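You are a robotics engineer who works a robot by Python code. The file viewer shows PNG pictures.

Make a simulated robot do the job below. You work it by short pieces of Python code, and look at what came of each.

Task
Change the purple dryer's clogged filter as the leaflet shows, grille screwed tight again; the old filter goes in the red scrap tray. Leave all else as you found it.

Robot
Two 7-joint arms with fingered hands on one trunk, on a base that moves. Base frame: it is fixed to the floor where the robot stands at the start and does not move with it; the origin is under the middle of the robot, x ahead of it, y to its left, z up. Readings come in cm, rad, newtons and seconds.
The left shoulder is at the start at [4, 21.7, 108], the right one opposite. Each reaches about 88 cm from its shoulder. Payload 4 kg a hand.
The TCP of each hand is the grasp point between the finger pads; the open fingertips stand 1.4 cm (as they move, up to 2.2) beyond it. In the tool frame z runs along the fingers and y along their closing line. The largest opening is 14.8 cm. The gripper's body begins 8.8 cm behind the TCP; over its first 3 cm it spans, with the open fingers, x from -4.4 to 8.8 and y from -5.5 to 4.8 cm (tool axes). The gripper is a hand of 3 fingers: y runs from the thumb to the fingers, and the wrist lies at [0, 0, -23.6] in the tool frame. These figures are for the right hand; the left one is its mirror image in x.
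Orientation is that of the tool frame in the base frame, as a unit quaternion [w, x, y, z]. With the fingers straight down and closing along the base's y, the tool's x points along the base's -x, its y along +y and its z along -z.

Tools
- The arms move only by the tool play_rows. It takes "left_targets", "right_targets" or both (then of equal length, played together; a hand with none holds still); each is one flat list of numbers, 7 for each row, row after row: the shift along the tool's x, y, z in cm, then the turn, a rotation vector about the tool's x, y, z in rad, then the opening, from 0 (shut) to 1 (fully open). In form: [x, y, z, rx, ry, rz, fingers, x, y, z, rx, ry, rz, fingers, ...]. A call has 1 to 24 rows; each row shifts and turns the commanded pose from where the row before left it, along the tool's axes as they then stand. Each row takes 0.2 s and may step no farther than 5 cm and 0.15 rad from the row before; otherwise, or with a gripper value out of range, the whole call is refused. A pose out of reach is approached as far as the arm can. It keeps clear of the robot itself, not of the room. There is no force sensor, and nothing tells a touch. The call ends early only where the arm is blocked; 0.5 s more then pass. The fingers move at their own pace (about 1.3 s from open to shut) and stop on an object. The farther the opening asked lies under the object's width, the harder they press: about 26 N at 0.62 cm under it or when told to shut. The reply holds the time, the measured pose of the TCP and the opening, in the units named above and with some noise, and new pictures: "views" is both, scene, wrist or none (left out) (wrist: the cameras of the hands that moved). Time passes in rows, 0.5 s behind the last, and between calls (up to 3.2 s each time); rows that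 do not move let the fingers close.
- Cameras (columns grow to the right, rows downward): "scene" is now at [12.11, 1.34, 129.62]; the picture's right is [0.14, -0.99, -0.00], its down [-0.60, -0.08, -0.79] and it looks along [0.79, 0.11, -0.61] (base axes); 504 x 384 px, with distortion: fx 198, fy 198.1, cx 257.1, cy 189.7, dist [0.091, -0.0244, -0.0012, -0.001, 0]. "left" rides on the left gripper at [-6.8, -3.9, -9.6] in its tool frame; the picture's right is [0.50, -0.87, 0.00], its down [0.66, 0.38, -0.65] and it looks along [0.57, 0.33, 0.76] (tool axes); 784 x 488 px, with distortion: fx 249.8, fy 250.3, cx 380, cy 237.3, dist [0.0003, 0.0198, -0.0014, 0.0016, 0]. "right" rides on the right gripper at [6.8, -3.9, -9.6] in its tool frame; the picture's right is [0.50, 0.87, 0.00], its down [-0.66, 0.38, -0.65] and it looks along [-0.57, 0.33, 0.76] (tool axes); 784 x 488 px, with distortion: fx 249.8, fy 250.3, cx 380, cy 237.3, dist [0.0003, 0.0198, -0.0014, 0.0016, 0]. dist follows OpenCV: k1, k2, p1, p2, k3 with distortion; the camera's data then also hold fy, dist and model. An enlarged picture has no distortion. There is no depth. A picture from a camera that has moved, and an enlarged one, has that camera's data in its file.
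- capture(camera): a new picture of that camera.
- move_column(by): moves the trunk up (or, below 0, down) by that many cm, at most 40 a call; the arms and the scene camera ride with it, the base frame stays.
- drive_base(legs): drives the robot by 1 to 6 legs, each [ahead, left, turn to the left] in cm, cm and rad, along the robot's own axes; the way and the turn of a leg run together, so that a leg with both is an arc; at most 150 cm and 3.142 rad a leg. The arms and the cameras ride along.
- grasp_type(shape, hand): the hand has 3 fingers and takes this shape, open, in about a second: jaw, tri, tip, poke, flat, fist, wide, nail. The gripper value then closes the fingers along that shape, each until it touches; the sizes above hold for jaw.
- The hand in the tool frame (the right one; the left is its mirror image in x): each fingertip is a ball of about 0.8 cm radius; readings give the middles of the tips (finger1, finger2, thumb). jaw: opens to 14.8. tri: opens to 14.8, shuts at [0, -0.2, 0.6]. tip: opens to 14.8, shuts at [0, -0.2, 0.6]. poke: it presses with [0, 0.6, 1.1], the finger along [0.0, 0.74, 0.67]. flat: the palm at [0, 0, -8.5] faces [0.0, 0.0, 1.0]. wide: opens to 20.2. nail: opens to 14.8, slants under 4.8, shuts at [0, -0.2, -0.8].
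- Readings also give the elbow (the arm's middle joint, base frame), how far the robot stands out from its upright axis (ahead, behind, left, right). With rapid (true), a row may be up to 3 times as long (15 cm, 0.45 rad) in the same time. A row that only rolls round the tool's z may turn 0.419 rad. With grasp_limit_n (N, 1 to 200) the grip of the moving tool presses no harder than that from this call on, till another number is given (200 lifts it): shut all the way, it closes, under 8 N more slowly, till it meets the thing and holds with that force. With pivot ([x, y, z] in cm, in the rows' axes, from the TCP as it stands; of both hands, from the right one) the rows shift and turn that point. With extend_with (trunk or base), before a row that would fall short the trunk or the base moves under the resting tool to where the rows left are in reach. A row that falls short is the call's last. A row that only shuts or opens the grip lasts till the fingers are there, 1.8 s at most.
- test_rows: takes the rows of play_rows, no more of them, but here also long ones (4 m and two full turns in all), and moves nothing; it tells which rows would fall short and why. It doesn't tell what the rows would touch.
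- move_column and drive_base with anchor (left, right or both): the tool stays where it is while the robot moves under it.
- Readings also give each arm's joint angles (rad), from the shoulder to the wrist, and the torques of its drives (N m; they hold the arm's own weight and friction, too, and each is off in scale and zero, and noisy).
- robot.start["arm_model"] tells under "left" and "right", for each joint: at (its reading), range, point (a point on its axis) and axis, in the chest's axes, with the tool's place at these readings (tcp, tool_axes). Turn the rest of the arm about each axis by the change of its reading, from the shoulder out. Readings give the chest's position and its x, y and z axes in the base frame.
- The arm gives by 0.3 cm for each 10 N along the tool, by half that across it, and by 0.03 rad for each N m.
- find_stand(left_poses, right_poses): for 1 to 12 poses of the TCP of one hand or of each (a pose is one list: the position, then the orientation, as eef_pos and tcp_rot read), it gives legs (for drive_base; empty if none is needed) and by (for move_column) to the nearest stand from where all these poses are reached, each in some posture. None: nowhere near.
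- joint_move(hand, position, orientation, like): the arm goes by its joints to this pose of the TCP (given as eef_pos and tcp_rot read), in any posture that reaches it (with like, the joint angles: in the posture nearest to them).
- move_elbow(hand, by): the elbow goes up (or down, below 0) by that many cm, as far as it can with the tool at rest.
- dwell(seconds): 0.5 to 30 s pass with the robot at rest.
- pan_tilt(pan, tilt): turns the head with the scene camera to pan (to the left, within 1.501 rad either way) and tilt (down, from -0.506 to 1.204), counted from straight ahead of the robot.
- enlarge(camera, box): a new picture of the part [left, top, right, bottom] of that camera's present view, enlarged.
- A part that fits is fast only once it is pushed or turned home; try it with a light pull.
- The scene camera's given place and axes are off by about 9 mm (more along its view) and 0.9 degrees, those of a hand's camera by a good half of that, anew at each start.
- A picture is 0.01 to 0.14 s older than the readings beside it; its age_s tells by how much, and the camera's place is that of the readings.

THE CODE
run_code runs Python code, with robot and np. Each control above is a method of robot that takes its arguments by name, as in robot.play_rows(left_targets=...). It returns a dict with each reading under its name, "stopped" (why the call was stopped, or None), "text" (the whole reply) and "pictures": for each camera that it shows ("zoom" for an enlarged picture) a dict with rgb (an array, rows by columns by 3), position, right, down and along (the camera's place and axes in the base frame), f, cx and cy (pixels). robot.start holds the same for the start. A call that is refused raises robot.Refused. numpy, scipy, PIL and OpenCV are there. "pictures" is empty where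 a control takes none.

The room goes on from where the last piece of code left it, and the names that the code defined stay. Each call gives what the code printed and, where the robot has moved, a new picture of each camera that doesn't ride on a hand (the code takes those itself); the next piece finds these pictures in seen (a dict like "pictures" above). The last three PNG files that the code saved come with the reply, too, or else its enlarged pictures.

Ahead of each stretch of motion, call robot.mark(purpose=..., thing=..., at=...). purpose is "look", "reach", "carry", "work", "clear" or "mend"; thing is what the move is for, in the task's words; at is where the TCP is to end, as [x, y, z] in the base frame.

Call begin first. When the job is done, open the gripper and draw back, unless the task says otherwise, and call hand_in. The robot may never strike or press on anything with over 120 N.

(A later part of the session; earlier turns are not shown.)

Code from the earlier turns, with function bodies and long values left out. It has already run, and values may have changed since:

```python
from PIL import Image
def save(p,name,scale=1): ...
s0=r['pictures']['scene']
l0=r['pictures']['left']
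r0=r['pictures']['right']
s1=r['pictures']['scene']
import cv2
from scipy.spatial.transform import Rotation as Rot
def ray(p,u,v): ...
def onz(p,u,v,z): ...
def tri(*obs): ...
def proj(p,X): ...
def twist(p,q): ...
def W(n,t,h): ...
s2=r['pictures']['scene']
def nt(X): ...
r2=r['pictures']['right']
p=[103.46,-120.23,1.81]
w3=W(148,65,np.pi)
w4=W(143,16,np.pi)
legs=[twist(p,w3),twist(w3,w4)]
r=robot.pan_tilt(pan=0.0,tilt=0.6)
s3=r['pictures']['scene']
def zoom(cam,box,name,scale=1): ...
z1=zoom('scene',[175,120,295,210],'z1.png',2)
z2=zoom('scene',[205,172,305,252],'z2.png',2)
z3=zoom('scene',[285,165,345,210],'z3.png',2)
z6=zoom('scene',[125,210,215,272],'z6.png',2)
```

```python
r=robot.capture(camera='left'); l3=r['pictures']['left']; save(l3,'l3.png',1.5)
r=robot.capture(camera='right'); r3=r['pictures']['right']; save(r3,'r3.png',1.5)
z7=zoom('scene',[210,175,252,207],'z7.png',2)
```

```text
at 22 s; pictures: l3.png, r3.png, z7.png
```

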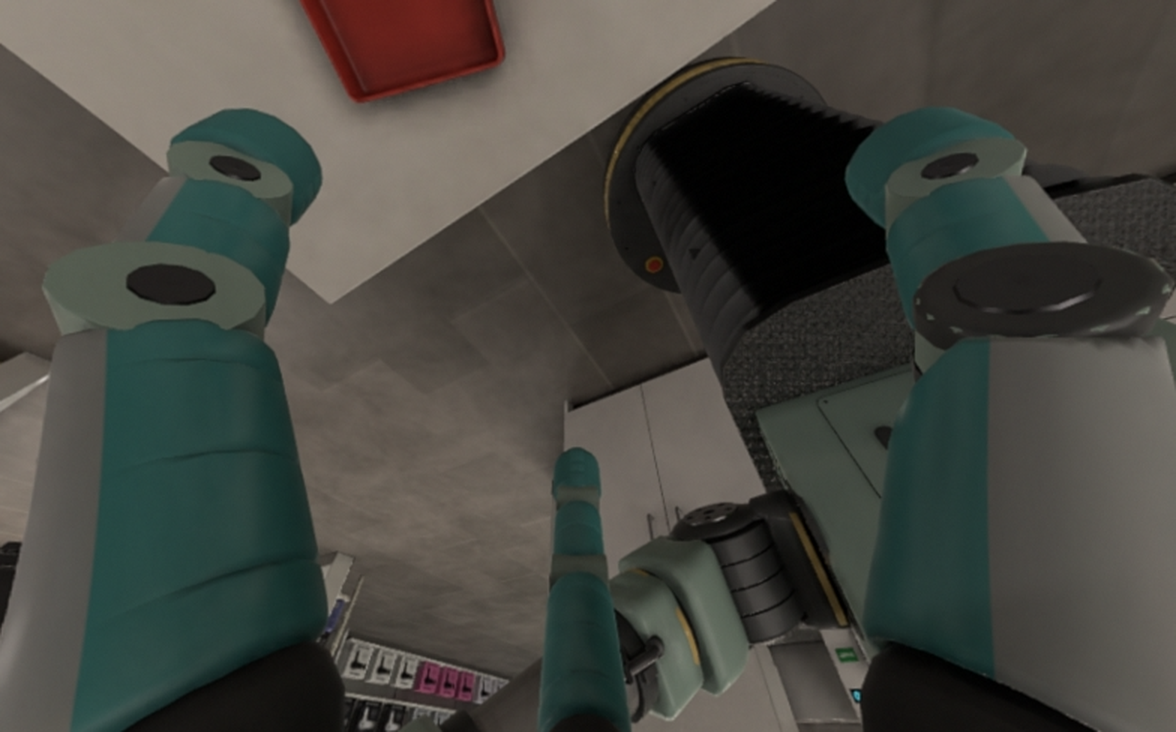

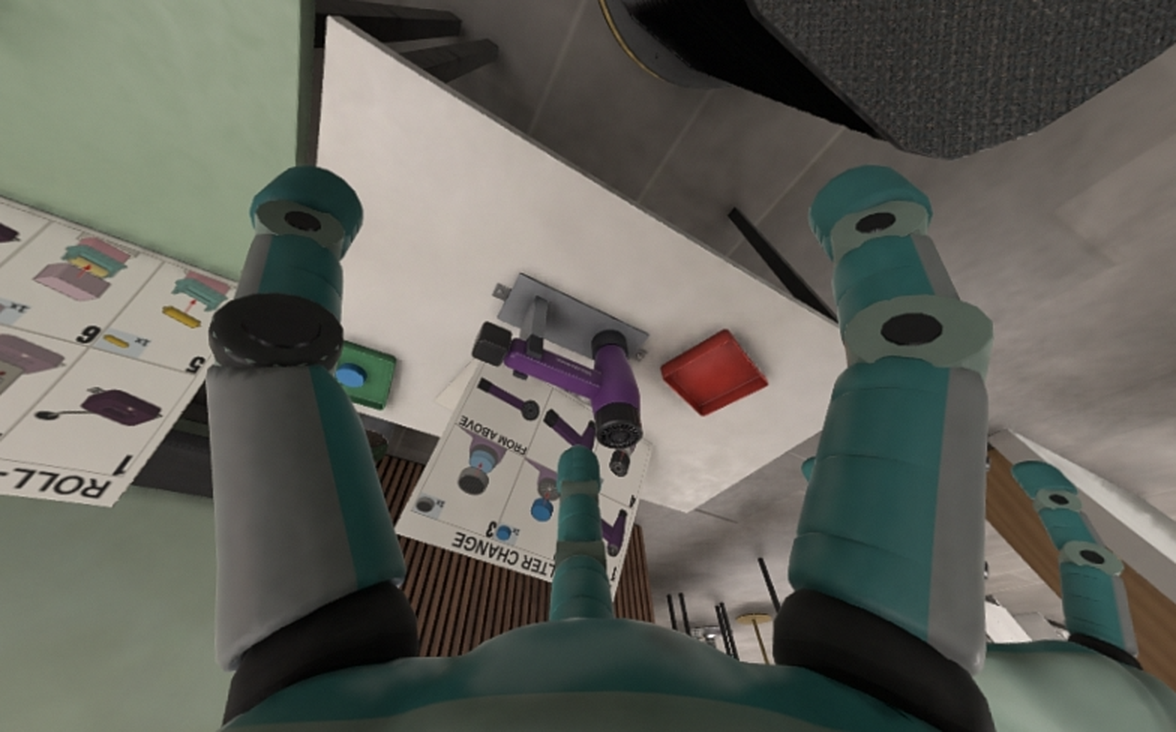

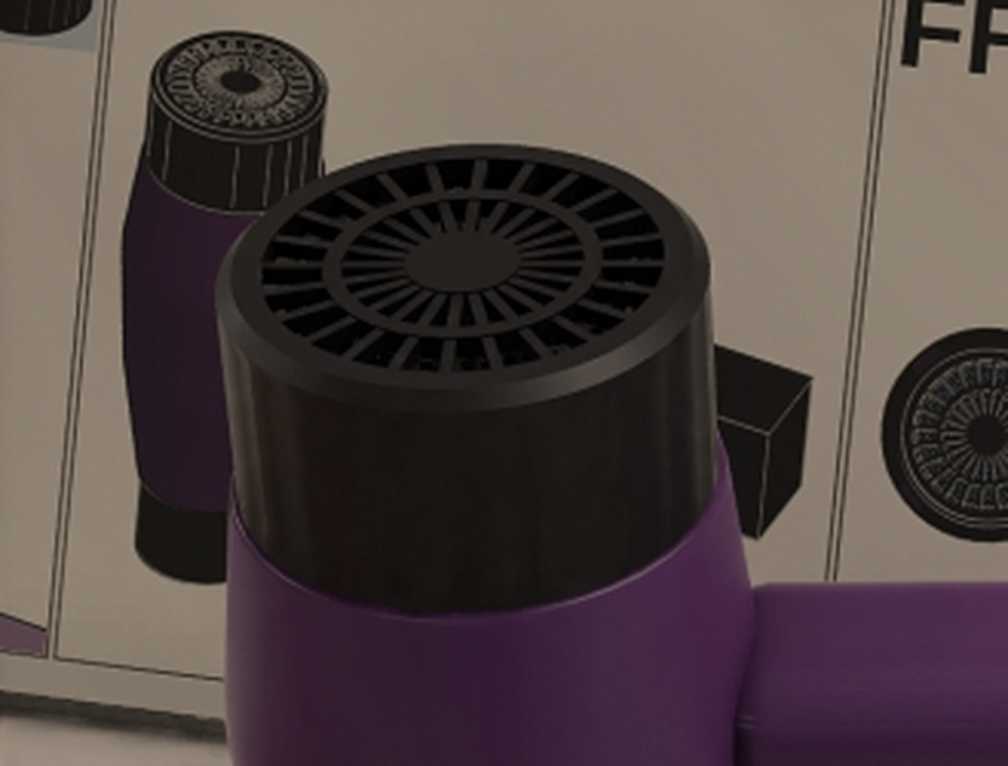

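```python
z8=zoom('right',[300,170,460,310],'z8.png',1.5)
print(z8['rgb'].shape)
z9=zoom('right',[200,210,300,290],'z9.png',1.5)
```

```text
(488, 784, 3)
at 22 s; pictures: z8.png, z9.png
```

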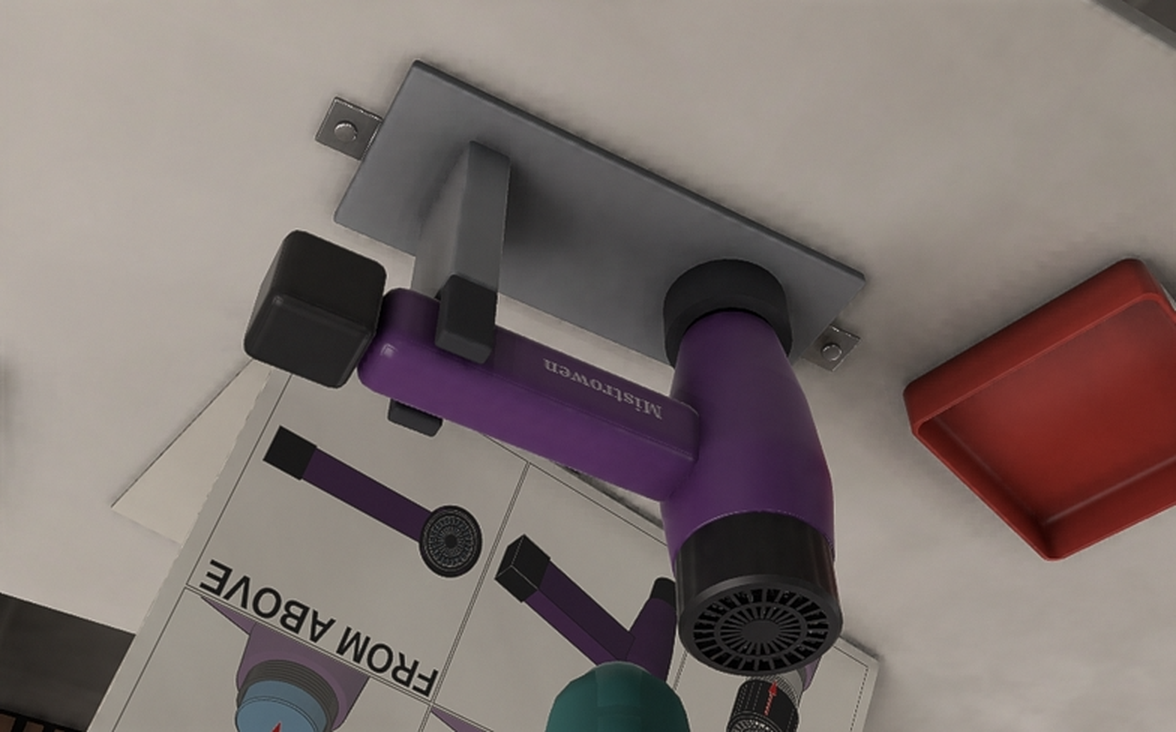

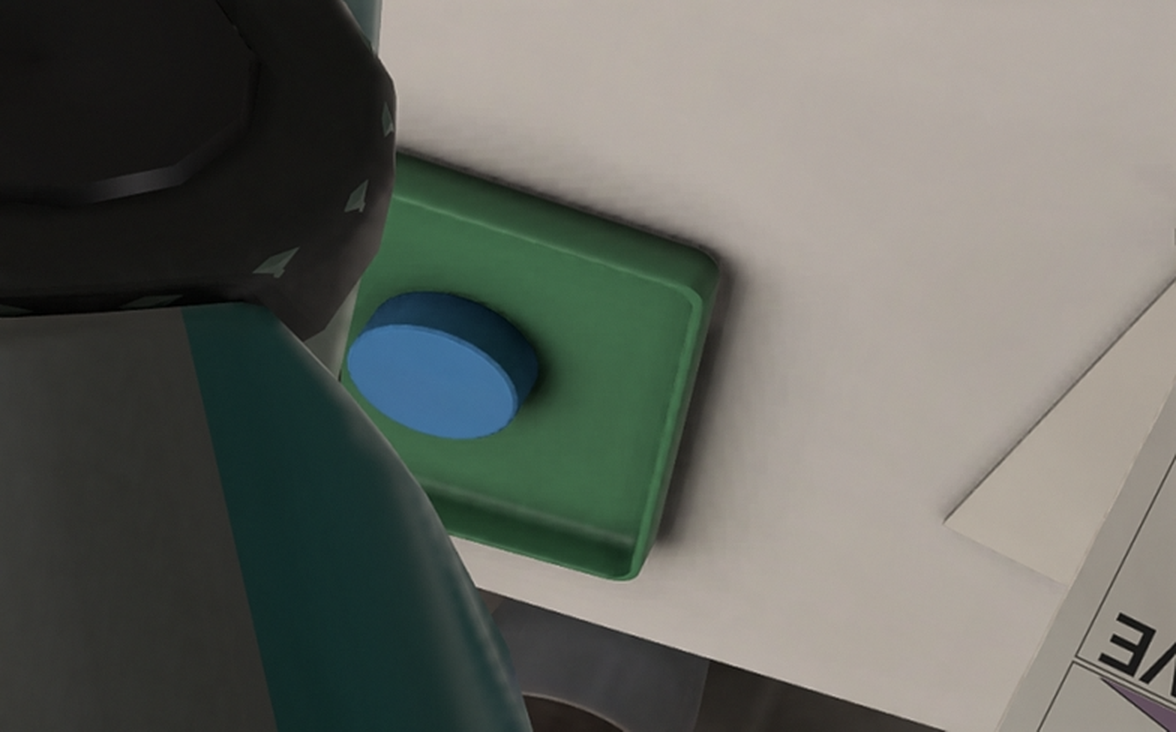

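```python
H=-2.948
F=np.array([np.cos(H),np.sin(H),0]);L=np.array([-np.sin(H),np.cos(H),0]);B0=np.array([146.05,14.77,0])
def rb(X): X=np.array(X)-B0; return np.array([X@F,X@L,X[2]])
def show(nm,*obs):
    X,e=tri(*obs); print(nm,X,'robot',rb(X),e); return X
G=show('grille top',(z7,463/2,261/2),(z8,759/1.5,631/1.5))
show('bolt L',(z2,117/2,583/2),(z8,831/1.5,352/1.5))
show('bolt R',(z2,827/2,575/2),(z8,345/1.5,131/1.5))
show('plate near R top',(z2,811/2,668/2),(z8,415/1.5,66/1.5))
show('plate near L top',(z2,136/2,676/2),(z8,865/1.5,280/1.5))
show('plate far R top',(z2,778/2,488/2),(z8,335/1.5,218/1.5))
BF=show('blue top',(z3,520/2,344/2),(z9,432/1.5,381/1.5))
show('green far L',(z3,232/2,232/2),(z9,630/1.5,576/1.5))
show('green near L',(z3,362/2,497/2),(z9,698/1.5,295/1.5))
show('red far R',(z6,825/2,220/2),(z8,912/1.5,425/1.5))
show('red far L',(z6,433/2,130/2),(z8,1050/1.5,558/1.5))
show('red near R',(z6,570/2,566/2),(z8,1146/1.5,292/1.5),(l3,503/1.5,62/1.5))
show('red near L',(z6,116/2,440/2),(r3,768/1.5,383/1.5),(l3,358/1.5,101/1.5))
show('leaflet top R',(z1,951/2,125/2),(r3,396/1.5,533/1.5))
show('leaflet top L',(z1,81/2,65/2),(r3,612/1.5,594/1.5))
show('table near R',(s3,1005/2.5,726/2.5),(r3,327/1.5,15/1.5))
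show('table near L',(s3,22/2.5,753/2.5),(l3,332/1.5,303/1.5))
show('table far L',(s3,335/2.5,441/2.5),(r3,688/1.5,511/1.5))
show('O of FROM ABOVE centre',(z2,467/2,203/2),(z8,451/1.5,541/1.5))
```

```text
grille top [87.83 -4.76 98.09] robot [60.89  7.96 98.09] [0.08, 0.08]
bolt L [ 89.53 -10.96  79.01] robot [60.42 14.38 79.01] [0.18, 0.18]
bolt R [83.63 14.2  78.12] robot [ 61.36 -11.45  78.12] [0.41, 0.41]
plate near R top [88.58 13.89 78.68] robot [ 56.56 -10.2   78.68] [0.38, 0.38]
plate near L top [93.79 -8.58 79.41] robot [55.77 12.86 79.41] [0.24, 0.24]
plate far R top [79.54 12.02 78.25] robot [ 65.8  -10.09  78.25] [0.34, 0.34]
blue top [46.87 25.34 75.49] robot [ 95.3  -29.45  75.49] [0.27, 0.27]
green far L [42.19 16.81 75.64] robot [101.53 -21.98  75.64] [0.16, 0.16]
green near L [57.21 20.54 76.62] robot [ 86.07 -22.76  76.62] [0.28, 0.28]
red far R [ 90.2  -15.6   81.77] robot [60.65 19.06 81.77] [0.27, 0.27]
red far L [ 88.57 -29.19  81.59] robot [64.86 32.08 81.59] [0.12, 0.12]
red near R [102.56 -15.72  82.78] robot [48.54 21.55 82.78] [0.78, 0.5, 1.22]
red near L [100.95 -29.66  82.07] robot [52.81 34.92 82.07] [0.71, 0.66, 1.3]
leaflet top R [ 56.5    9.76 103.86] robot [ 88.84 -12.31 103.86] [0.26, 0.26]
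leaflet top L [ 57.68 -32.88 103.96] robot [ 95.89  29.76 103.96] [0.23, 0.23]
table near R [98.95 43.44 79.58] robot [ 40.7  -37.2   79.58] [0.8, 0.8]
table near L [118.23 -50.47  78.7 ] robot [39.85 58.67 78.7 ] [0.59, 0.59]
table far L [ 58.82 -65.1   77.26] robot [100.97  61.6   77.26] [0.08, 0.08]
O of FROM ABOVE centre [69.86 -2.4  83.17] robot [78.07  2.2  83.17] [0.11, 0.11]
at 22 s; pictures: none, as the robot has not moved
```

```python
from scipy.optimize import least_squares
def camR(p): return np.stack([p['right'],p['down'],p['along']],1).astype(float)
def corr(p,c,b=None):
    # c: 6 mount corrections in camera frame ; b: base error (dx,dy,dth, cx,cy)
    R=camR(p); q=dict(p)
    pos=np.array(p['position'],float)+R@c[:3]; R2=R@Rot.from_rotvec(c[3:6]).as_matrix()
    if b is not None:
        Rz=Rot.from_rotvec([0,0,b[2]]).as_matrix(); c0=np.array([b[3],b[4],0])
        pos=Rz@(pos-c0)+c0+np.array([b[0],b[1],0]); R2=Rz@R2
    q['position']=pos;q['right'],q['down'],q['along']=R2.T
    return q
V={'s0':(s0,'s',0,2.5),'s1':(s1,'s',0,2.5),'r0':(r0,'r',0,1.5),'l0':(l0,'l',0,1.5),'s2':(s2,'s',1,2.5),'r2':(r2,'r',1,1.5),
   's3':(s3,'s',2,2.5),'r3':(r3,'r',2,1.5),'l3':(l3,'l',2,1.5),'z1':(z1,'s',2,2),'z2':(z2,'s',2,2),'z3':(z3,'s',2,2),'z6':(z6,'s',2,2),'z7':(z7,'s',2,2),'z8':(z8,'r',2,1.5),'z9':(z9,'r',2,1.5)}
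P={'G':[('z7',463,261),('z8',759,631),('s0',727,346),('r0',468,508),('s1',65,455),('s2',108,366)],
'boltL':[('z2',117,583),('z8',831,352)],'boltR':[('z2',827,575),('z8',345,131)],
'pNR':[('z2',811,668),('z8',415,66)],'pNL':[('z2',136,676),('z8',865,280)],'pFR':[('z2',778,488),('z8',335,218)],
'blue':[('z3',520,344),('z9',432,381),('s0',488,564),('r0',726,367),('l0',412,15)],
'gFL':[('z3',232,232),('z9',630,576)],'gNL':[('z3',362,497),('z9',698,295)],
'rFR':[('z6',825,220),('z8',912,425)],'rFL':[('z6',433,130),('z8',1050,558)],
'rNR':[('z6',570,566),('z8',1146,292),('l3',503,62)],'rNL':[('z6',116,440),('r3',768,383),('l3',358,101)],
'lTR':[('z1',951,125),('r3',396,533),('s0',601,377)],'lTL':[('z1',81,65),('r3',612,594),('s1',428,398)],
'tNR':[('s3',1005,726),('r3',327,15),('s0',483,402),('r0',657,491)],
'tNL':[('s3',22,753),('l3',332,303),('s2',452,557),('r2',366,262)],
'tFL':[('s3',335,441),('r3',688,511),('s0',1207,615),('r0',40,66),('s1',619,483),('r2',680,408)],
'tFR':[('z3',697,194),('s0',386,660),('r0',815,317),('l0',470,203)],
'O':[('z2',467,203),('z8',451,541)]}
names=list(P)
X0=np.array([tri(*[(V[v][0],u/V[v][3],w/V[v][3]) for v,u,w in P[n]])[0] for n in names])
groups=[['tNR','tNL','tFL','tFR'],['boltL','boltR'],['pNR','pNL','pFR'],['gFL','gNL'],['rFR','rFL','rNR','rNL'],['lTR','lTL']]
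ctr={0:(0,0),1:(103,-120)}
def unpack(x): return {'s':x[:6],'r':x[6:12],'l':x[12:18]},{0:np.r_[x[18:21],0,0],1:np.r_[x[21:24],103,-120],2:None},x[24:].reshape(-1,3)
def res(x):
    C,Bs,X=unpack(x); out=[]
    cams={k:corr(v[0],C[v[1]],Bs[v[2]]) for k,v in V.items()}
    for i,n in enumerate(names):
        for v,u,w in P[n]:
            sc=V[v][3]; e=proj(cams[v],X[i])[0]-(np.array([u+.5,w+.5])/sc-.5)
            out+=list(e/(1.5 if v[0]=='z' else 0.8))
    for g in groups:
        zs=np.array([X[names.index(n),2] for n in g]); out+=list((zs-zs.mean())/0.05)
    out+=list(C['s']/np.array([.5,.5,.8,.01,.01,.01]))+list(C['r']/np.array([.3,.3,.45,.006,.006,.006]))+list(C['l']/np.array([.3,.3,.45,.006,.006,.006]))
    out+=list(x[18:24]/np.array([2,2,.02]*2))
    return np.array(out)
sol=least_squares(res,np.r_[np.zeros(24),X0.ravel()],loss='soft_l1')
C,Bs,X=unpack(sol.x)
np.set_printoptions(precision=3)
print(C,Bs,np.sqrt(np.mean(sol.fun**2)))
np.set_printoptions(precision=2)
PT=dict(zip(names,X))
for n in names: print(n,PT[n],rb(PT[n]))
```

```text
{'s': array([ 0.137,  0.434, -1.223,  0.015,  0.017, -0.003]), 'r': array([-0.323, -0.032, -0.177, -0.006, -0.004, -0.001]), 'l': array([-0.291,  0.363,  1.308, -0.006, -0.003, -0.001])} {0: array([ 0.285, -0.285,  0.002,  0.   ,  0.   ]), 1: array([  -0.031,    0.391,   -0.001,  103.   , -120.   ]), 2: None} 1.0984659712117057
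G [88.13 -3.6  99.06] [60.37  6.89 99.06]
boltL [89.69 -9.61 80.31] [59.99 13.08 80.31]
boltR [84.59 15.33 80.31] [ 60.21 -12.38  80.31]
pNR [89.22 14.97 80.55] [ 55.73 -11.13  80.55]
pNL [93.84 -7.36 80.55] [55.49 11.67 80.55]
pFR [80.67 13.24 80.55] [ 64.45 -11.08  80.55]
blue [54.14 26.01 81.83] [ 88.03 -28.71  81.83]
gFL [49.09 18.29 81.47] [ 94.47 -22.11  81.47]
gNL [61.85 21.63 81.47] [ 81.31 -22.93  81.47]
rFR [ 90.23 -14.33  82.87] [60.38 17.81 82.87]
rFL [ 88.74 -27.54  82.86] [64.38 30.49 82.86]
rNR [102.63 -15.58  82.88] [48.44 21.43 82.88]
rNL [101.18 -28.95  82.87] [52.44 34.27 82.87]
lTR [ 59.95  11.34 106.11] [ 85.15 -13.2  106.11]
lTL [ 59.6  -30.32 106.08] [ 93.51  27.61 106.08]
tNR [98.68 44.68 79.43] [ 40.73 -38.46  79.43]
tNL [118.3  -49.3   79.44] [39.56 57.54 79.44]
tFL [ 59.95 -61.29  79.43] [99.12 58.07 79.43]
tFR [40.35 32.49 79.43] [100.32 -37.72  79.43]
O [71.55 -0.57 85.66] [76.06  0.72 85.66]
at 22 s; pictures: none, as the robot has not moved
```

```python
def draw(p,polys,name,scale=1.5,gain=1.0):
    im=np.clip(np.asarray(p['rgb']).astype(float)*gain,0,255).astype(np.uint8)
    im=cv2.resize(im,None,fx=scale,fy=scale,interpolation=cv2.INTER_CUBIC)
    cols=[(255,0,0),(0,255,0),(0,160,255),(255,255,0),(255,0,255),(0,255,255),(255,255,255)]
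    for i,pl in enumerate(polys):
        pl=np.array(pl,float); ok=(pl-p['position'])@p['along']>0.5
        uv=(proj(p,pl)+.5)*scale-.5
        for (u,v),o in zip(uv,ok):
            if o and abs(u)<5000 and abs(v)<5000: cv2.circle(im,(int(round(u)),int(round(v))),1,cols[i%7],-1)
    Image.fromarray(im).save(name)
def circ(c,r,n=90): 
    a=np.linspace(0,2*np.pi,n,endpoint=False); return np.array(c,float)+r*np.stack([np.cos(a),np.sin(a),0*a],1)
pol=[circ([0,0,10],27.6),circ([0,0,79.5],15),circ([0,0,79.5],20),circ([0,0,20],15),circ([0,0,20],20)]
draw(l0,pol,'a.png',1.5,2.2);draw(r0,pol,'b.png',1.5,2.2)
def qd(yaw): 
    # fingers down, tool x along base heading yaw+pi
    R=Rot.from_euler('z',yaw)*Rot.from_quat([0,1,0,0]); q=R.as_quat(); return [float(q[3]),float(q[0]),float(q[1]),float(q[2])]
Gp=PT['G'];Bp=PT['blue'];Rp=(PT['rFR']+PT['rFL']+PT['rNR']+PT['rNL'])/4
print(Rp)
r=robot.find_stand(left_poses=[[*Gp[:2],97.5,*qd(H)],[*Gp[:2],106,*qd(H)]],right_poses=[[*Gp[:2],97,*qd(H)],[*Gp[:2],104,*qd(H)],[*Bp[:2],81.5,*qd(H)],[*Bp[:2],92,*qd(H)],[*Rp[:2],82,*qd(H)]])
print(r['text'])
```

```text
[ 95.69 -21.6   82.87]
legs: None
by: None
at 22 s; pictures: scene, a.png, b.png
```

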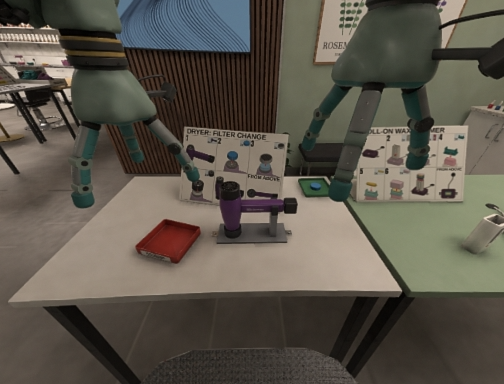

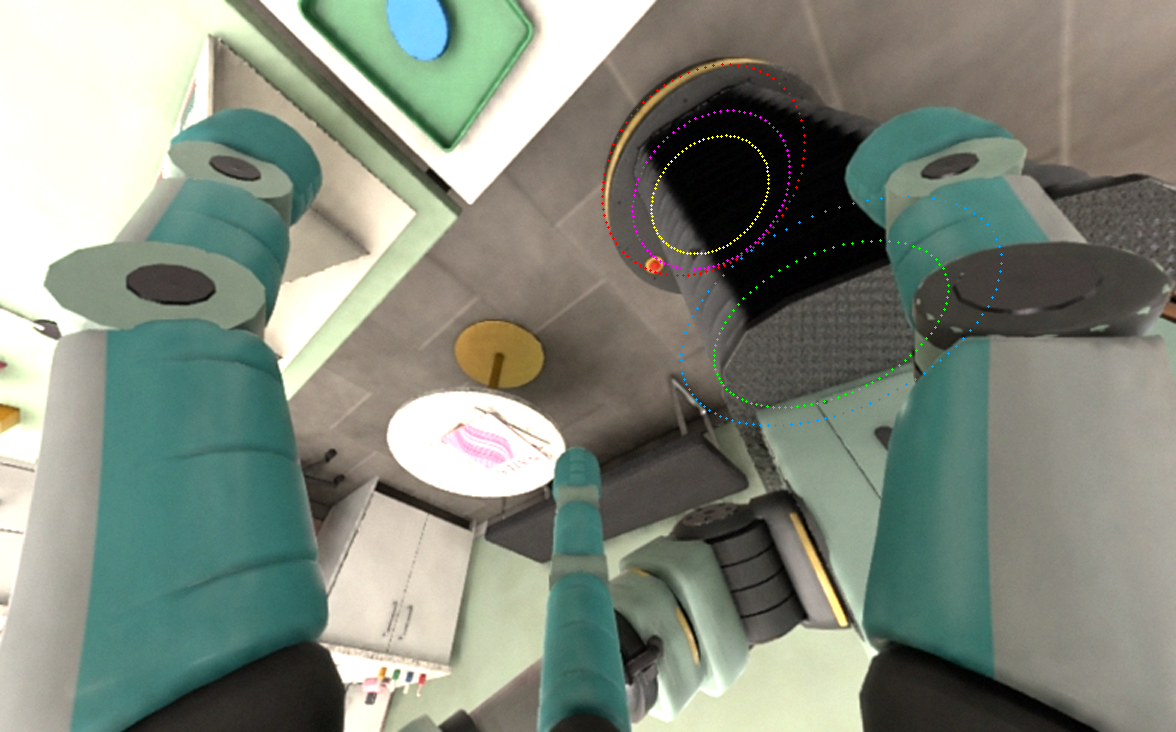

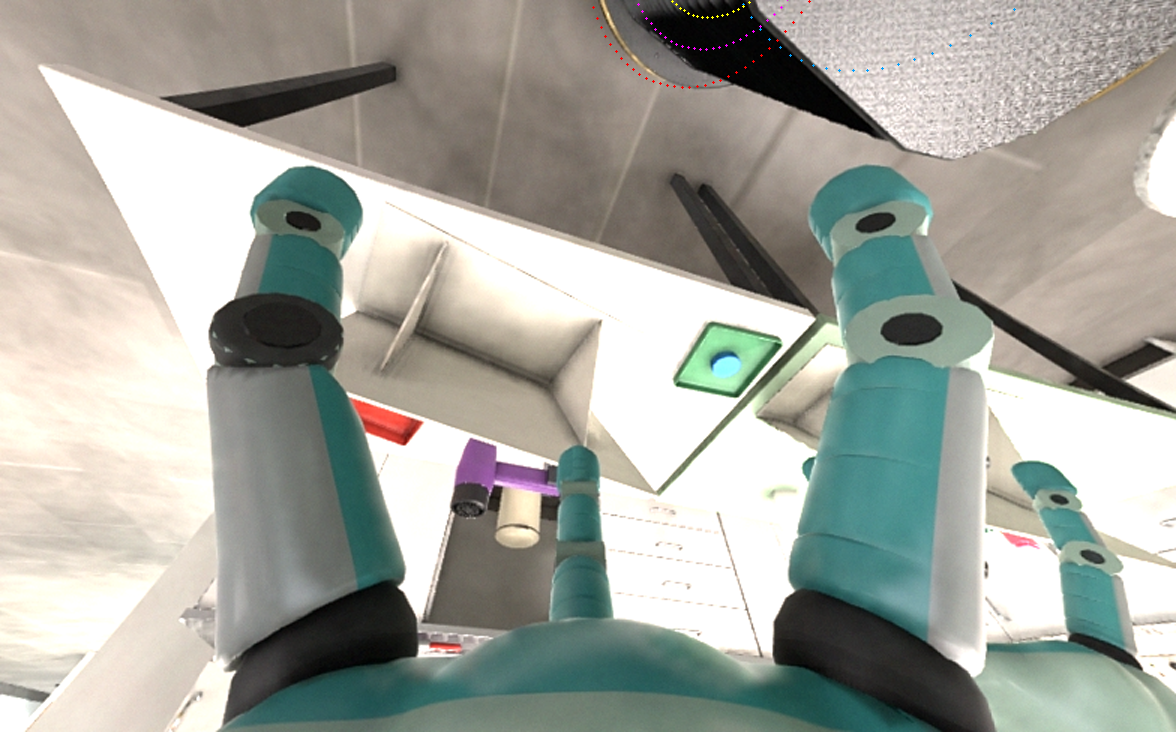

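```python
print(tri((r0,925/1.5,155/1.5),(l0,735/1.5,345/1.5),(s0,520/2.5,812/2.5)))
for z in (85,90,95,100): print(z,onz(s0,545/2.5,808/2.5,z),onz(s0,830/2.5,857/2.5,z),onz(r0,945/1.5,158/1.5,z),onz(l0,750/1.5,322/1.5,z),onz(l0,725/1.5,375/1.5,z))
AM=robot.start['arm_model']
def fk(h,q,pts=False):
    m=AM[h]; R=np.eye(3); t=np.zeros(3); Ps=[];As=[]
    for i in range(7):
        a=np.array(m['axis'][i]);a=a/np.linalg.norm(a); p=np.array(m['point'][i])
        Ps.append(R@p+t);As.append(R@a)
        Ri=Rot.from_rotvec(a*(q[i]-m['at'][i])).as_matrix()
        t=R@(p-Ri@p)+t; R=R@Ri
    X=R@np.array(m['tcp'])+t; Rt=R@np.array(m['tool_axes']).T
    return (X,Rt,np.array(Ps),np.array(As)) if pts else (X,Rt)
def chest(stand,z=108):
    Rc=Rot.from_euler('z',stand[2]).as_matrix(); return np.array([stand[0],stand[1],z])+Rc@np.array([0.6,0,0]),Rc
def ik_path(h,q,X,Rt,ch,n=30):
    c,Rc=ch; Xc=Rc.T@(np.array(X)-c); Rtc=Rc.T@Rt; q=np.array(q,float); lim=np.array(AM[h]['range'])
    X0,R0=fk(h,q); rv=Rot.from_matrix(Rtc@R0.T).as_rotvec()
    for k in range(1,n+8):
        s=min(1,k/n); Xt=X0+(Xc-X0)*s; Rk=Rot.from_rotvec(rv*s).as_matrix()@R0
        for it in range(3):
            x,R,Ps,As=fk(h,q,True)
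            e=np.r_[(Xt-x),20*Rot.from_matrix(Rk@R.T).as_rotvec()]
            J=np.vstack([np.cross(As,x-Ps).T,20*As.T])
            q=np.clip(q+J.T@np.linalg.solve(J@J.T+0.5*np.eye(6),e),lim[:,0]+.02,lim[:,1]-.02)
    x,R,Ps,As=fk(h,q,True)
    return q,np.linalg.norm(x-Xc),np.linalg.norm(Rot.from_matrix(Rtc@R.T).as_rotvec()),c+Rc@Ps[3]
def Rd(yaw): return (Rot.from_euler('z',yaw)*Rot.from_quat([0,1,0,0])).as_matrix()
def ub(f,l,z=0): return B0+f*F+l*L+np.array([0,0,z])
qL=AM['left']['at'];qR=AM['right']['at']
for f,l,dh in [(13,-6,.45),(13,-8,.55),(14,-8,.5),(15,-6,.4)]:
    st=[*ub(f,l)[:2],H+dh]; ch=chest(st); print('stand',f,l,dh)
    for nm,h,q,Xt in [('Lgr','left',qL,[*Gp[:2],97.8]),('Lgr up','left',qL,[*Gp[:2],105]),('Rgr','right',qR,[*Gp[:2],97.5]),('Rblue','right',qR,[*Bp[:2],81.6]),('Rblue up','right',qR,[*Bp[:2],90]),('Rred','right',qR,[*Rp[:2],82])]:
        q2,e,er,el=ik_path(h,q,Xt,Rd(H+dh),ch); print('  ',nm,q2,round(e,2),round(er,3),rb(el))
```

```text
(array([22.05, 10.91, 95.82]), [0.65, 1.55, 1.15])
85 [26.62 10.94 85.  ] [ 26.6 -10.3  85. ] [18.9  21.31 85.  ] [13.21  8.88 85.  ] [ 5.64 13.98 85.  ]
90 [24.99  9.86 90.  ] [24.97 -9.   90.  ] [20.05 16.83 90.  ] [17.8   9.62 90.  ] [11.22 14.05 90.  ]
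95 [23.36  8.79 95.  ] [23.35 -7.69 95.  ] [21.2  12.35 95.  ] [22.38 10.36 95.  ] [16.8  14.12 95.  ]
100 [ 21.74   7.71 100.  ] [ 21.73  -6.39 100.  ] [ 22.35   7.87 100.  ] [ 26.97  11.1  100.  ] [ 22.38  14.19 100.  ]
stand 13 -6 0.45
   Lgr [ 1.85 -0.04 -1.56  1.29 -1.97  2.02 -0.91] 0.0 0.0 [ 40.69  26.51 118.39]
   Lgr up [ 2.   -0.07 -1.56  1.15 -1.91  2.14 -1.06] 0.0 0.0 [ 39.42  24.59 123.2 ]
   Rgr [ 1.81  0.44 -1.51  1.69 -2.06  2.11  2.12] 0.0 0.0 [ 61.72 -20.65 116.52]
   Rblue [ 1.58  0.85 -1.75  0.75 -1.98  1.76  0.92] 0.0 0.0 [ 60.99 -35.21 107.87]
   Rblue up [ 1.76  0.84 -1.84  0.73 -2.02  1.94  0.82] 0.0 0.0 [ 60.8  -34.9  112.54]
   Rred [ 1.53 -0.11 -1.59  1.09 -2.19  1.86  2.18] 0.0 0.0 [ 55.62  -1.91 106.61]
stand 13 -8 0.55
   Lgr [ 1.86 -0.13 -1.57  1.18 -1.97  2.02 -0.93] 0.0 0.0 [ 38.52  24.06 118.37]
   Lgr up [ 2.   -0.16 -1.57  1.03 -1.9   2.14 -1.08] 0.0 0.0 [ 37.4   21.84 123.09]
   Rgr [ 1.82  0.51 -1.51  1.73 -2.05  2.12  2.08] 0.0 0.0 [ 63.37 -20.51 116.45]
   Rblue [ 1.61  1.01 -1.78  0.92 -1.98  1.73  0.94] 0.0 0.0 [ 61.88 -38.02 108.35]
   Rblue up [ 1.82  1.   -1.87  0.91 -2.04  1.93  0.83] 0.0 0.0 [ 61.64 -37.84 112.7 ]
   Rred [ 1.53 -0.03 -1.59  1.12 -2.18  1.86  2.13] 0.0 0.0 [ 56.88  -1.92 106.66]
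stand 14 -8 0.5
   Lgr [ 1.85 -0.04 -1.56  1.3  -1.97  2.02 -0.89] 0.0 0.0 [ 40.04  25.83 118.39]
   Lgr up [ 2.   -0.07 -1.55  1.17 -1.91  2.13 -1.04] 0.0 0.0 [ 38.84  23.89 123.22]
   Rgr [ 1.81  0.44 -1.5   1.71 -2.06  2.12  2.13] 0.0 0.0 [ 63.45 -20.5  116.49]
   Rblue [ 1.6   0.96 -1.76  0.94 -2.    1.74  1.01] 0.0 0.0 [ 62.09 -38.63 108.22]
   Rblue up [ 1.8   0.95 -1.84  0.93 -2.04  1.93  0.91] 0.0 0.0 [ 61.85 -38.44 112.7 ]
   Rred [ 1.53 -0.1  -1.6   1.08 -2.19  1.86  2.16] 0.0 0.0 [ 56.47  -1.92 106.63]
stand 15 -6 0.4
   Lgr [ 1.85  0.06 -1.54  1.45 -1.97  2.02 -0.84] 0.0 0.0 [ 43.08  28.64 118.36]
   Lgr up [ 1.99  0.04 -1.53  1.32 -1.9   2.13 -0.98] 0.0 0.0 [ 41.74  27.04 123.27]
   Rgr [ 1.8   0.37 -1.48  1.71 -2.06  2.12  2.21] 0.0 0.0 [ 62.76 -20.57 116.49]
   Rblue [ 1.58  0.84 -1.73  0.87 -2.01  1.76  1.05] 0.0 0.0 [ 61.58 -37.28 107.93]
   Rblue up [ 1.76  0.83 -1.81  0.85 -2.04  1.93  0.95] 0.0 0.0 [ 61.37 -37.03 112.63]
   Rred [ 1.53 -0.18 -1.59  1.1  -2.19  1.87  2.25] 0.0 0.0 [ 56.24  -1.92 106.55]
at 22 s; pictures: none, as the robot has not moved
```

```python
CC=C
def cam(p,k): return corr(p,CC[k])
X,e=tri((cam(r3,'r'),110/1.5,505/1.5),(corr(s0,CC['s'],Bs[0]),266/2.5,417/2.5));print('wax leaflet top L',rb(X),e)
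st=[*ub(12.5,-7)[:2],H+0.5]
leg=twist([146.05,14.77,H],st);print(leg)
robot.mark(purpose="reach", thing="purple dryer's grille", at=[float(v) for v in ub(39.6,28.9,113.4)])
r=robot.drive_base(legs=[leg]); print(r['stopped'],r['robot x, y, heading'],st)
r=robot.pan_tilt(pan=-0.3,tilt=0.75); s4=r['pictures']['scene']; save(s4,'s4.png',2.5); last=r
print(r['text'])
r4=robot.capture(camera='right')['pictures']['right']; save(r4,'r4.png',1.5)
l4=robot.capture(camera='left')['pictures']['left']; save(l4,'l4.png',1.5)
```

```text
wax leaflet top L [ 92.49 -42.99 105.96] [0.06, 0.06]
[10.488491764518574, -9.9785553881304, 0.5]
None [132.15, 18.71, -2.446] [np.float64(132.4368078807861), np.float64(19.234414891715637), -2.448]
clock: 24.9
left_eef_pos: [112.51, -21.54, 113.56]
left_tcp_rot: [0.0, 0.94, 0.341, 0.001]
left_opening: 14.8
left_shape: jaw
left_fingertips: [[-7.07, 4.12, 0.56], [7.11, 4.12, 0.59], [0.08, -8.2, 0.67]]
left_joint angles: [2.265, 0.646, -1.604, 1.712, -1.836, 2.361, -1.306]
left_joint torques: [12.38, -3.12, 4.84, -1.76, 0.06, 0.12, 0.16]
left_elbow: [137.69, -30.58, 127.81]
right_eef_pos: [96.01, 6.7, 118.73]
right_tcp_rot: [0.0, 0.94, 0.341, 0.002]
right_opening: 14.8
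right_shape: jaw
right_fingertips: [[7.11, 4.09, 0.61], [-7.05, 4.13, 0.6], [-0.01, -8.16, 0.62]]
right_joint angles: [2.316, 0.543, -1.435, 1.709, -1.822, 2.524, 1.932]
right_joint torques: [12.35, -2.43, 4.03, -1.94, 0.08, 0.08, -0.1]
right_elbow: [86.15, 30.16, 130.44]
trunk travel left (down, up): [-25.0, 25.6]
robot x, y, heading: [132.14, 18.71, -2.446]
stands out: [50.8, 27.6, 47.9, 44.7]
chest position: [132.01, 18.77, 107.92]
chest axes: [[-0.7659, -0.6429, -0.0039], [0.6429, -0.7659, -0.0002], [-0.0029, -0.0027, 1.0]]
head pan, tilt: [-0.3, 0.75]
at 25 s; pictures: scene, s4.png, r4.png, l4.png
```

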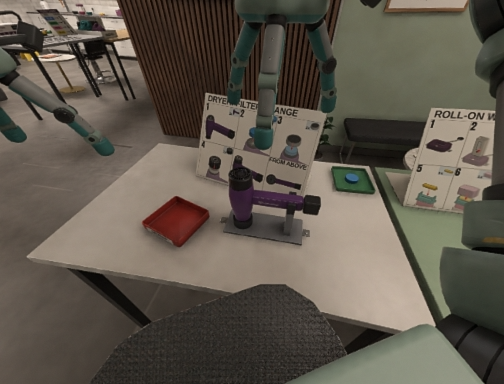

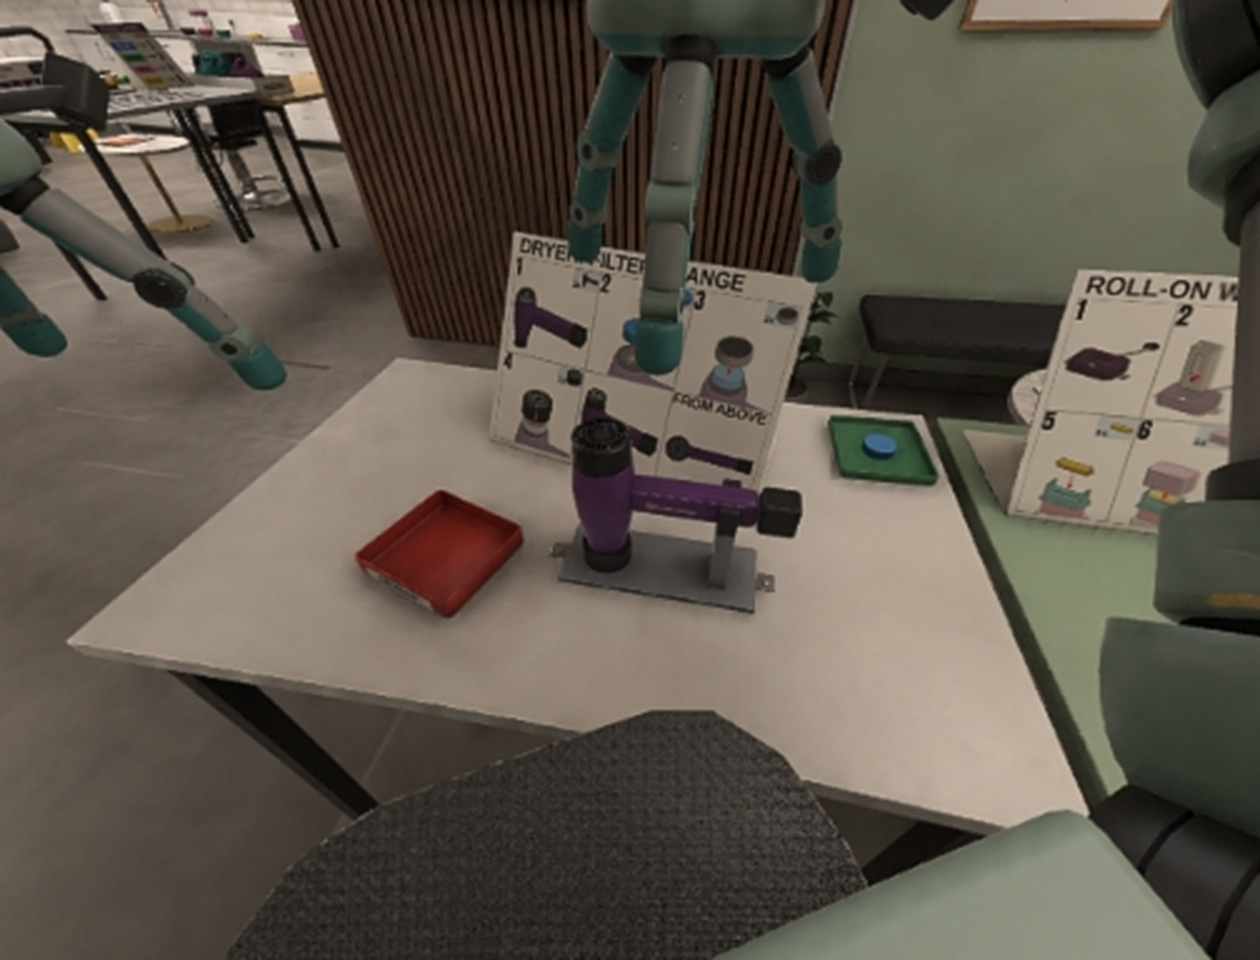

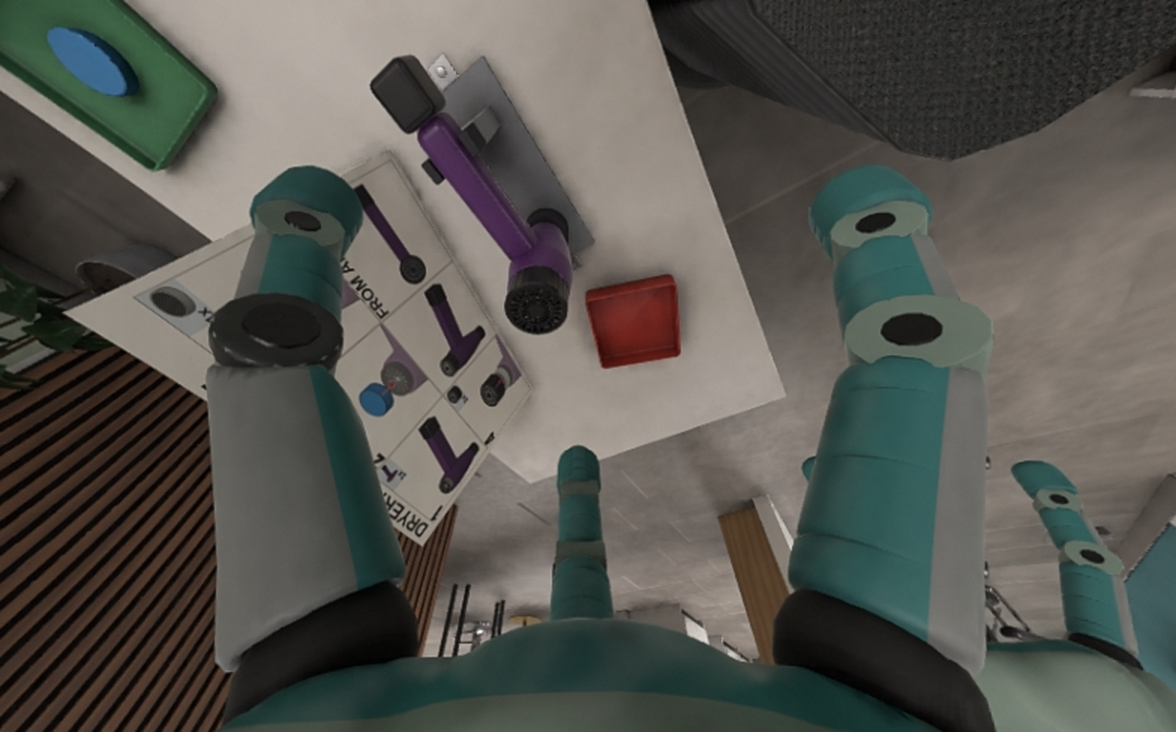

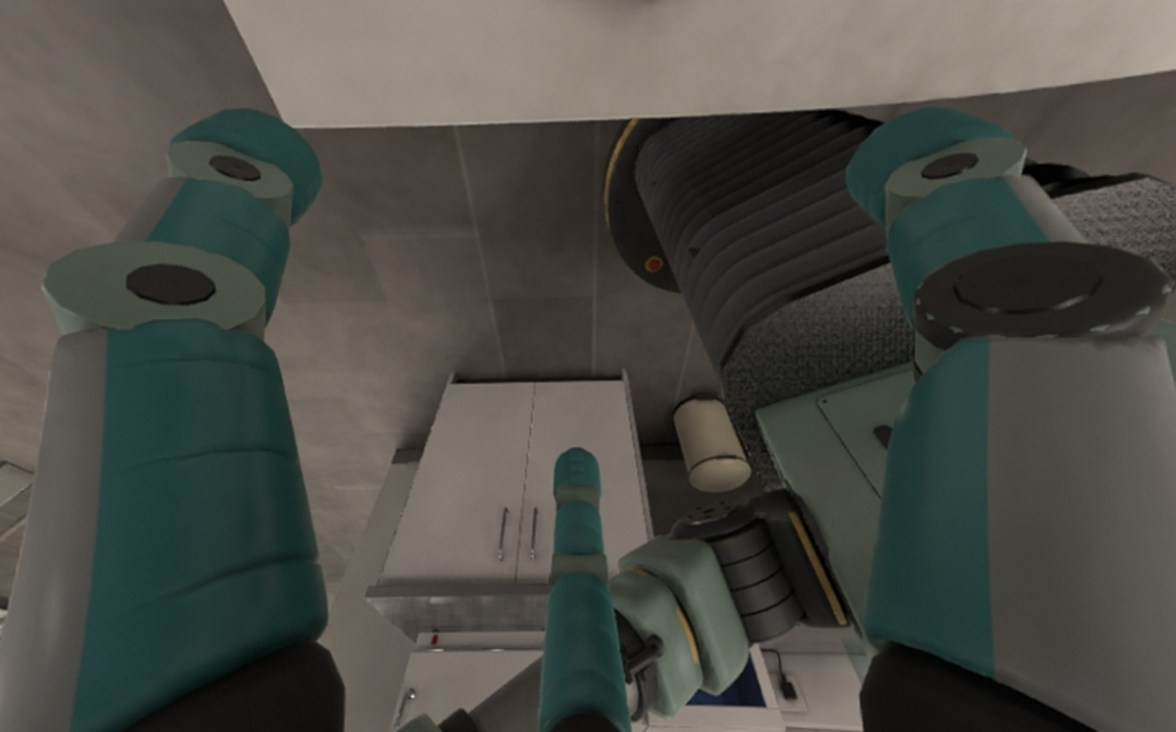

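```python
y1=zoom('scene',[212,160,324,246],'y1.png',2.4)
y2=zoom('right',[240,25,470,255],'y2.png',1.5)
y3=zoom('right',[10,5,160,120],'y3.png',1.5)
```

```text
at 25 s; pictures: y1.png, y2.png, y3.png
```

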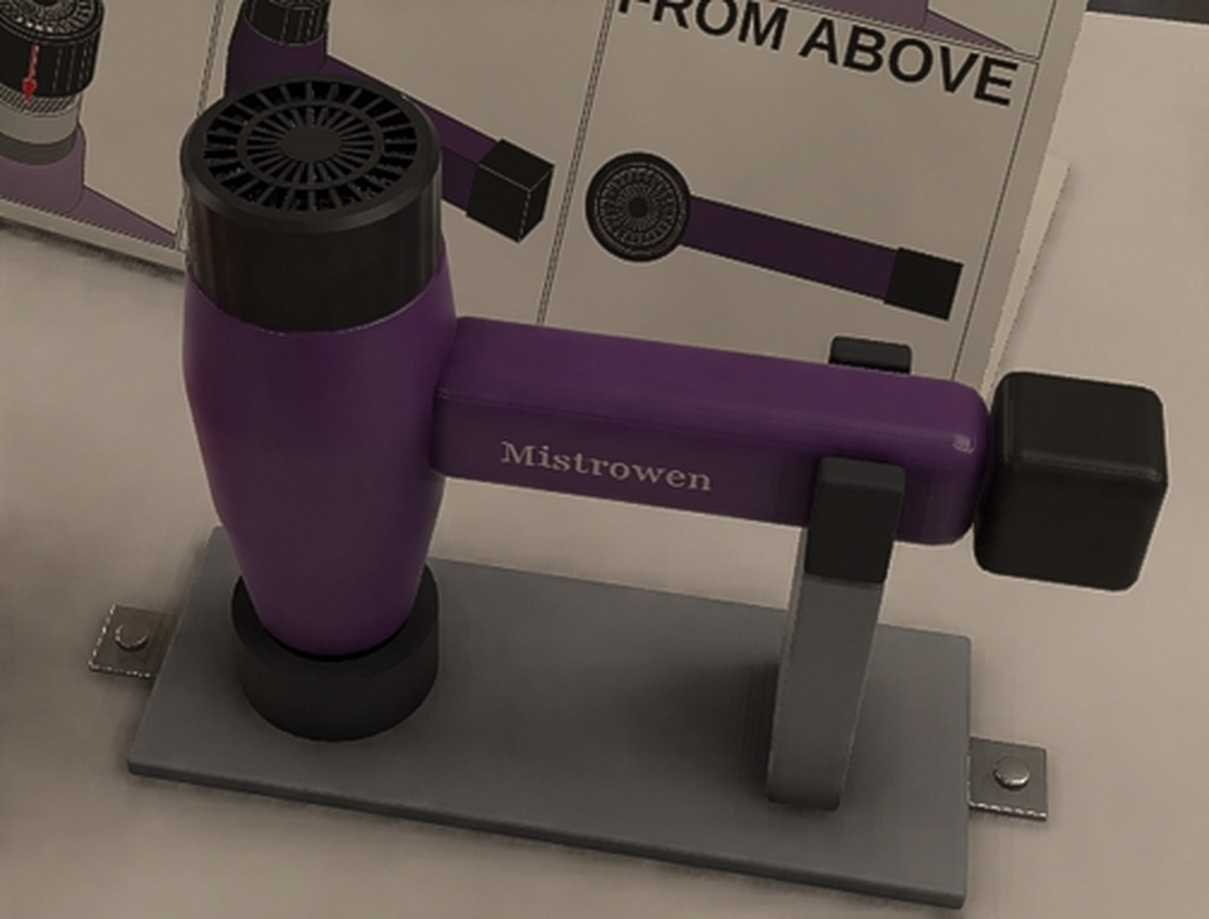

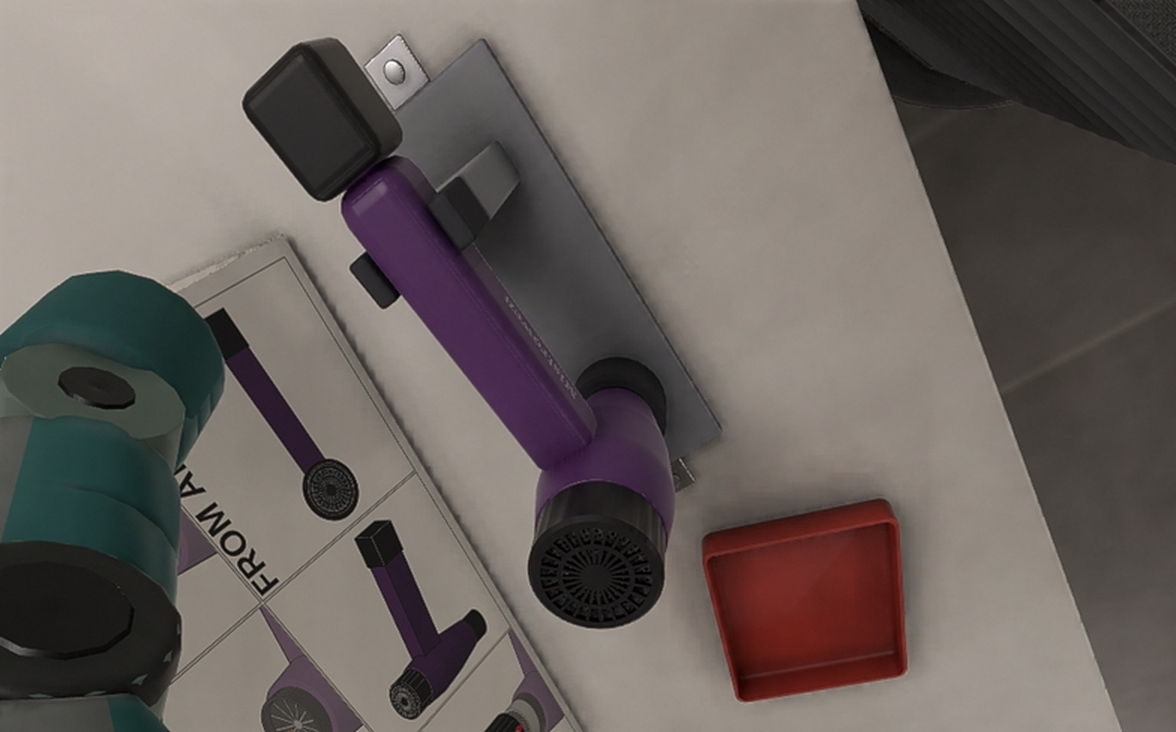

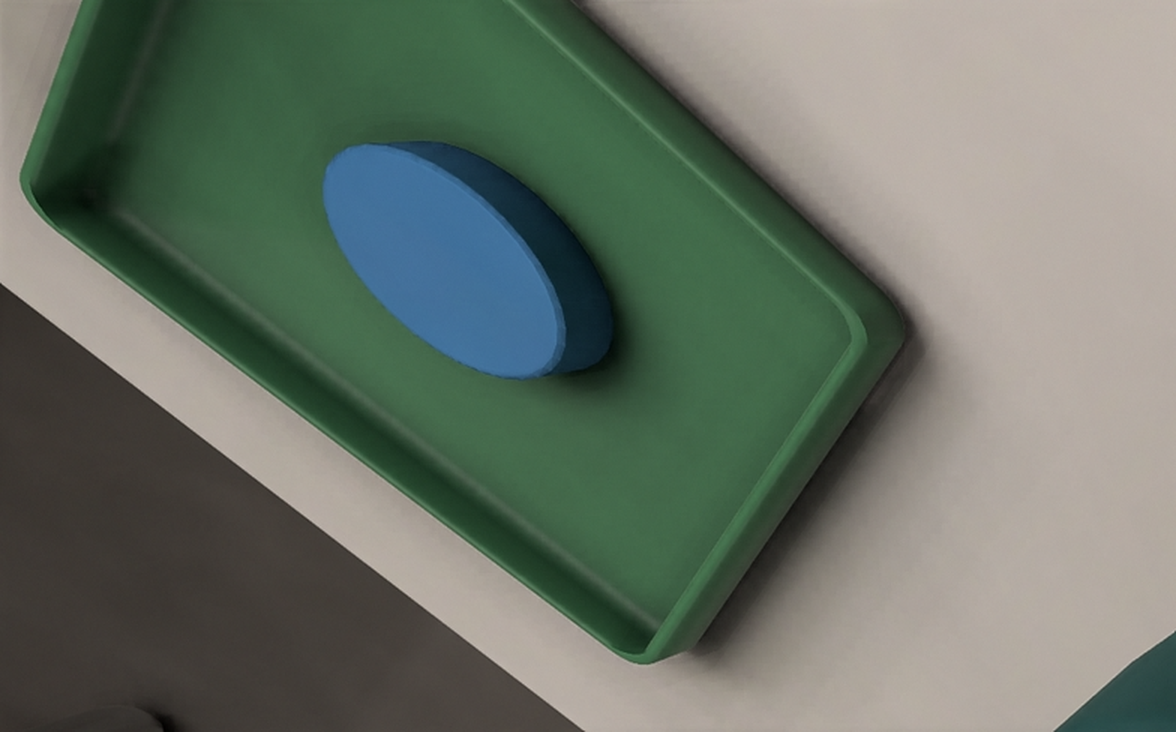

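```python
y4=zoom('scene',[322,155,386,203],'y4.png',2)
y5=zoom('scene',[190,105,275,190],'y5.png',2)
y6=zoom('right',[320,165,400,230],'y6.png',1.5)
```

```text
at 25 s; pictures: y4.png, y5.png, y6.png
```

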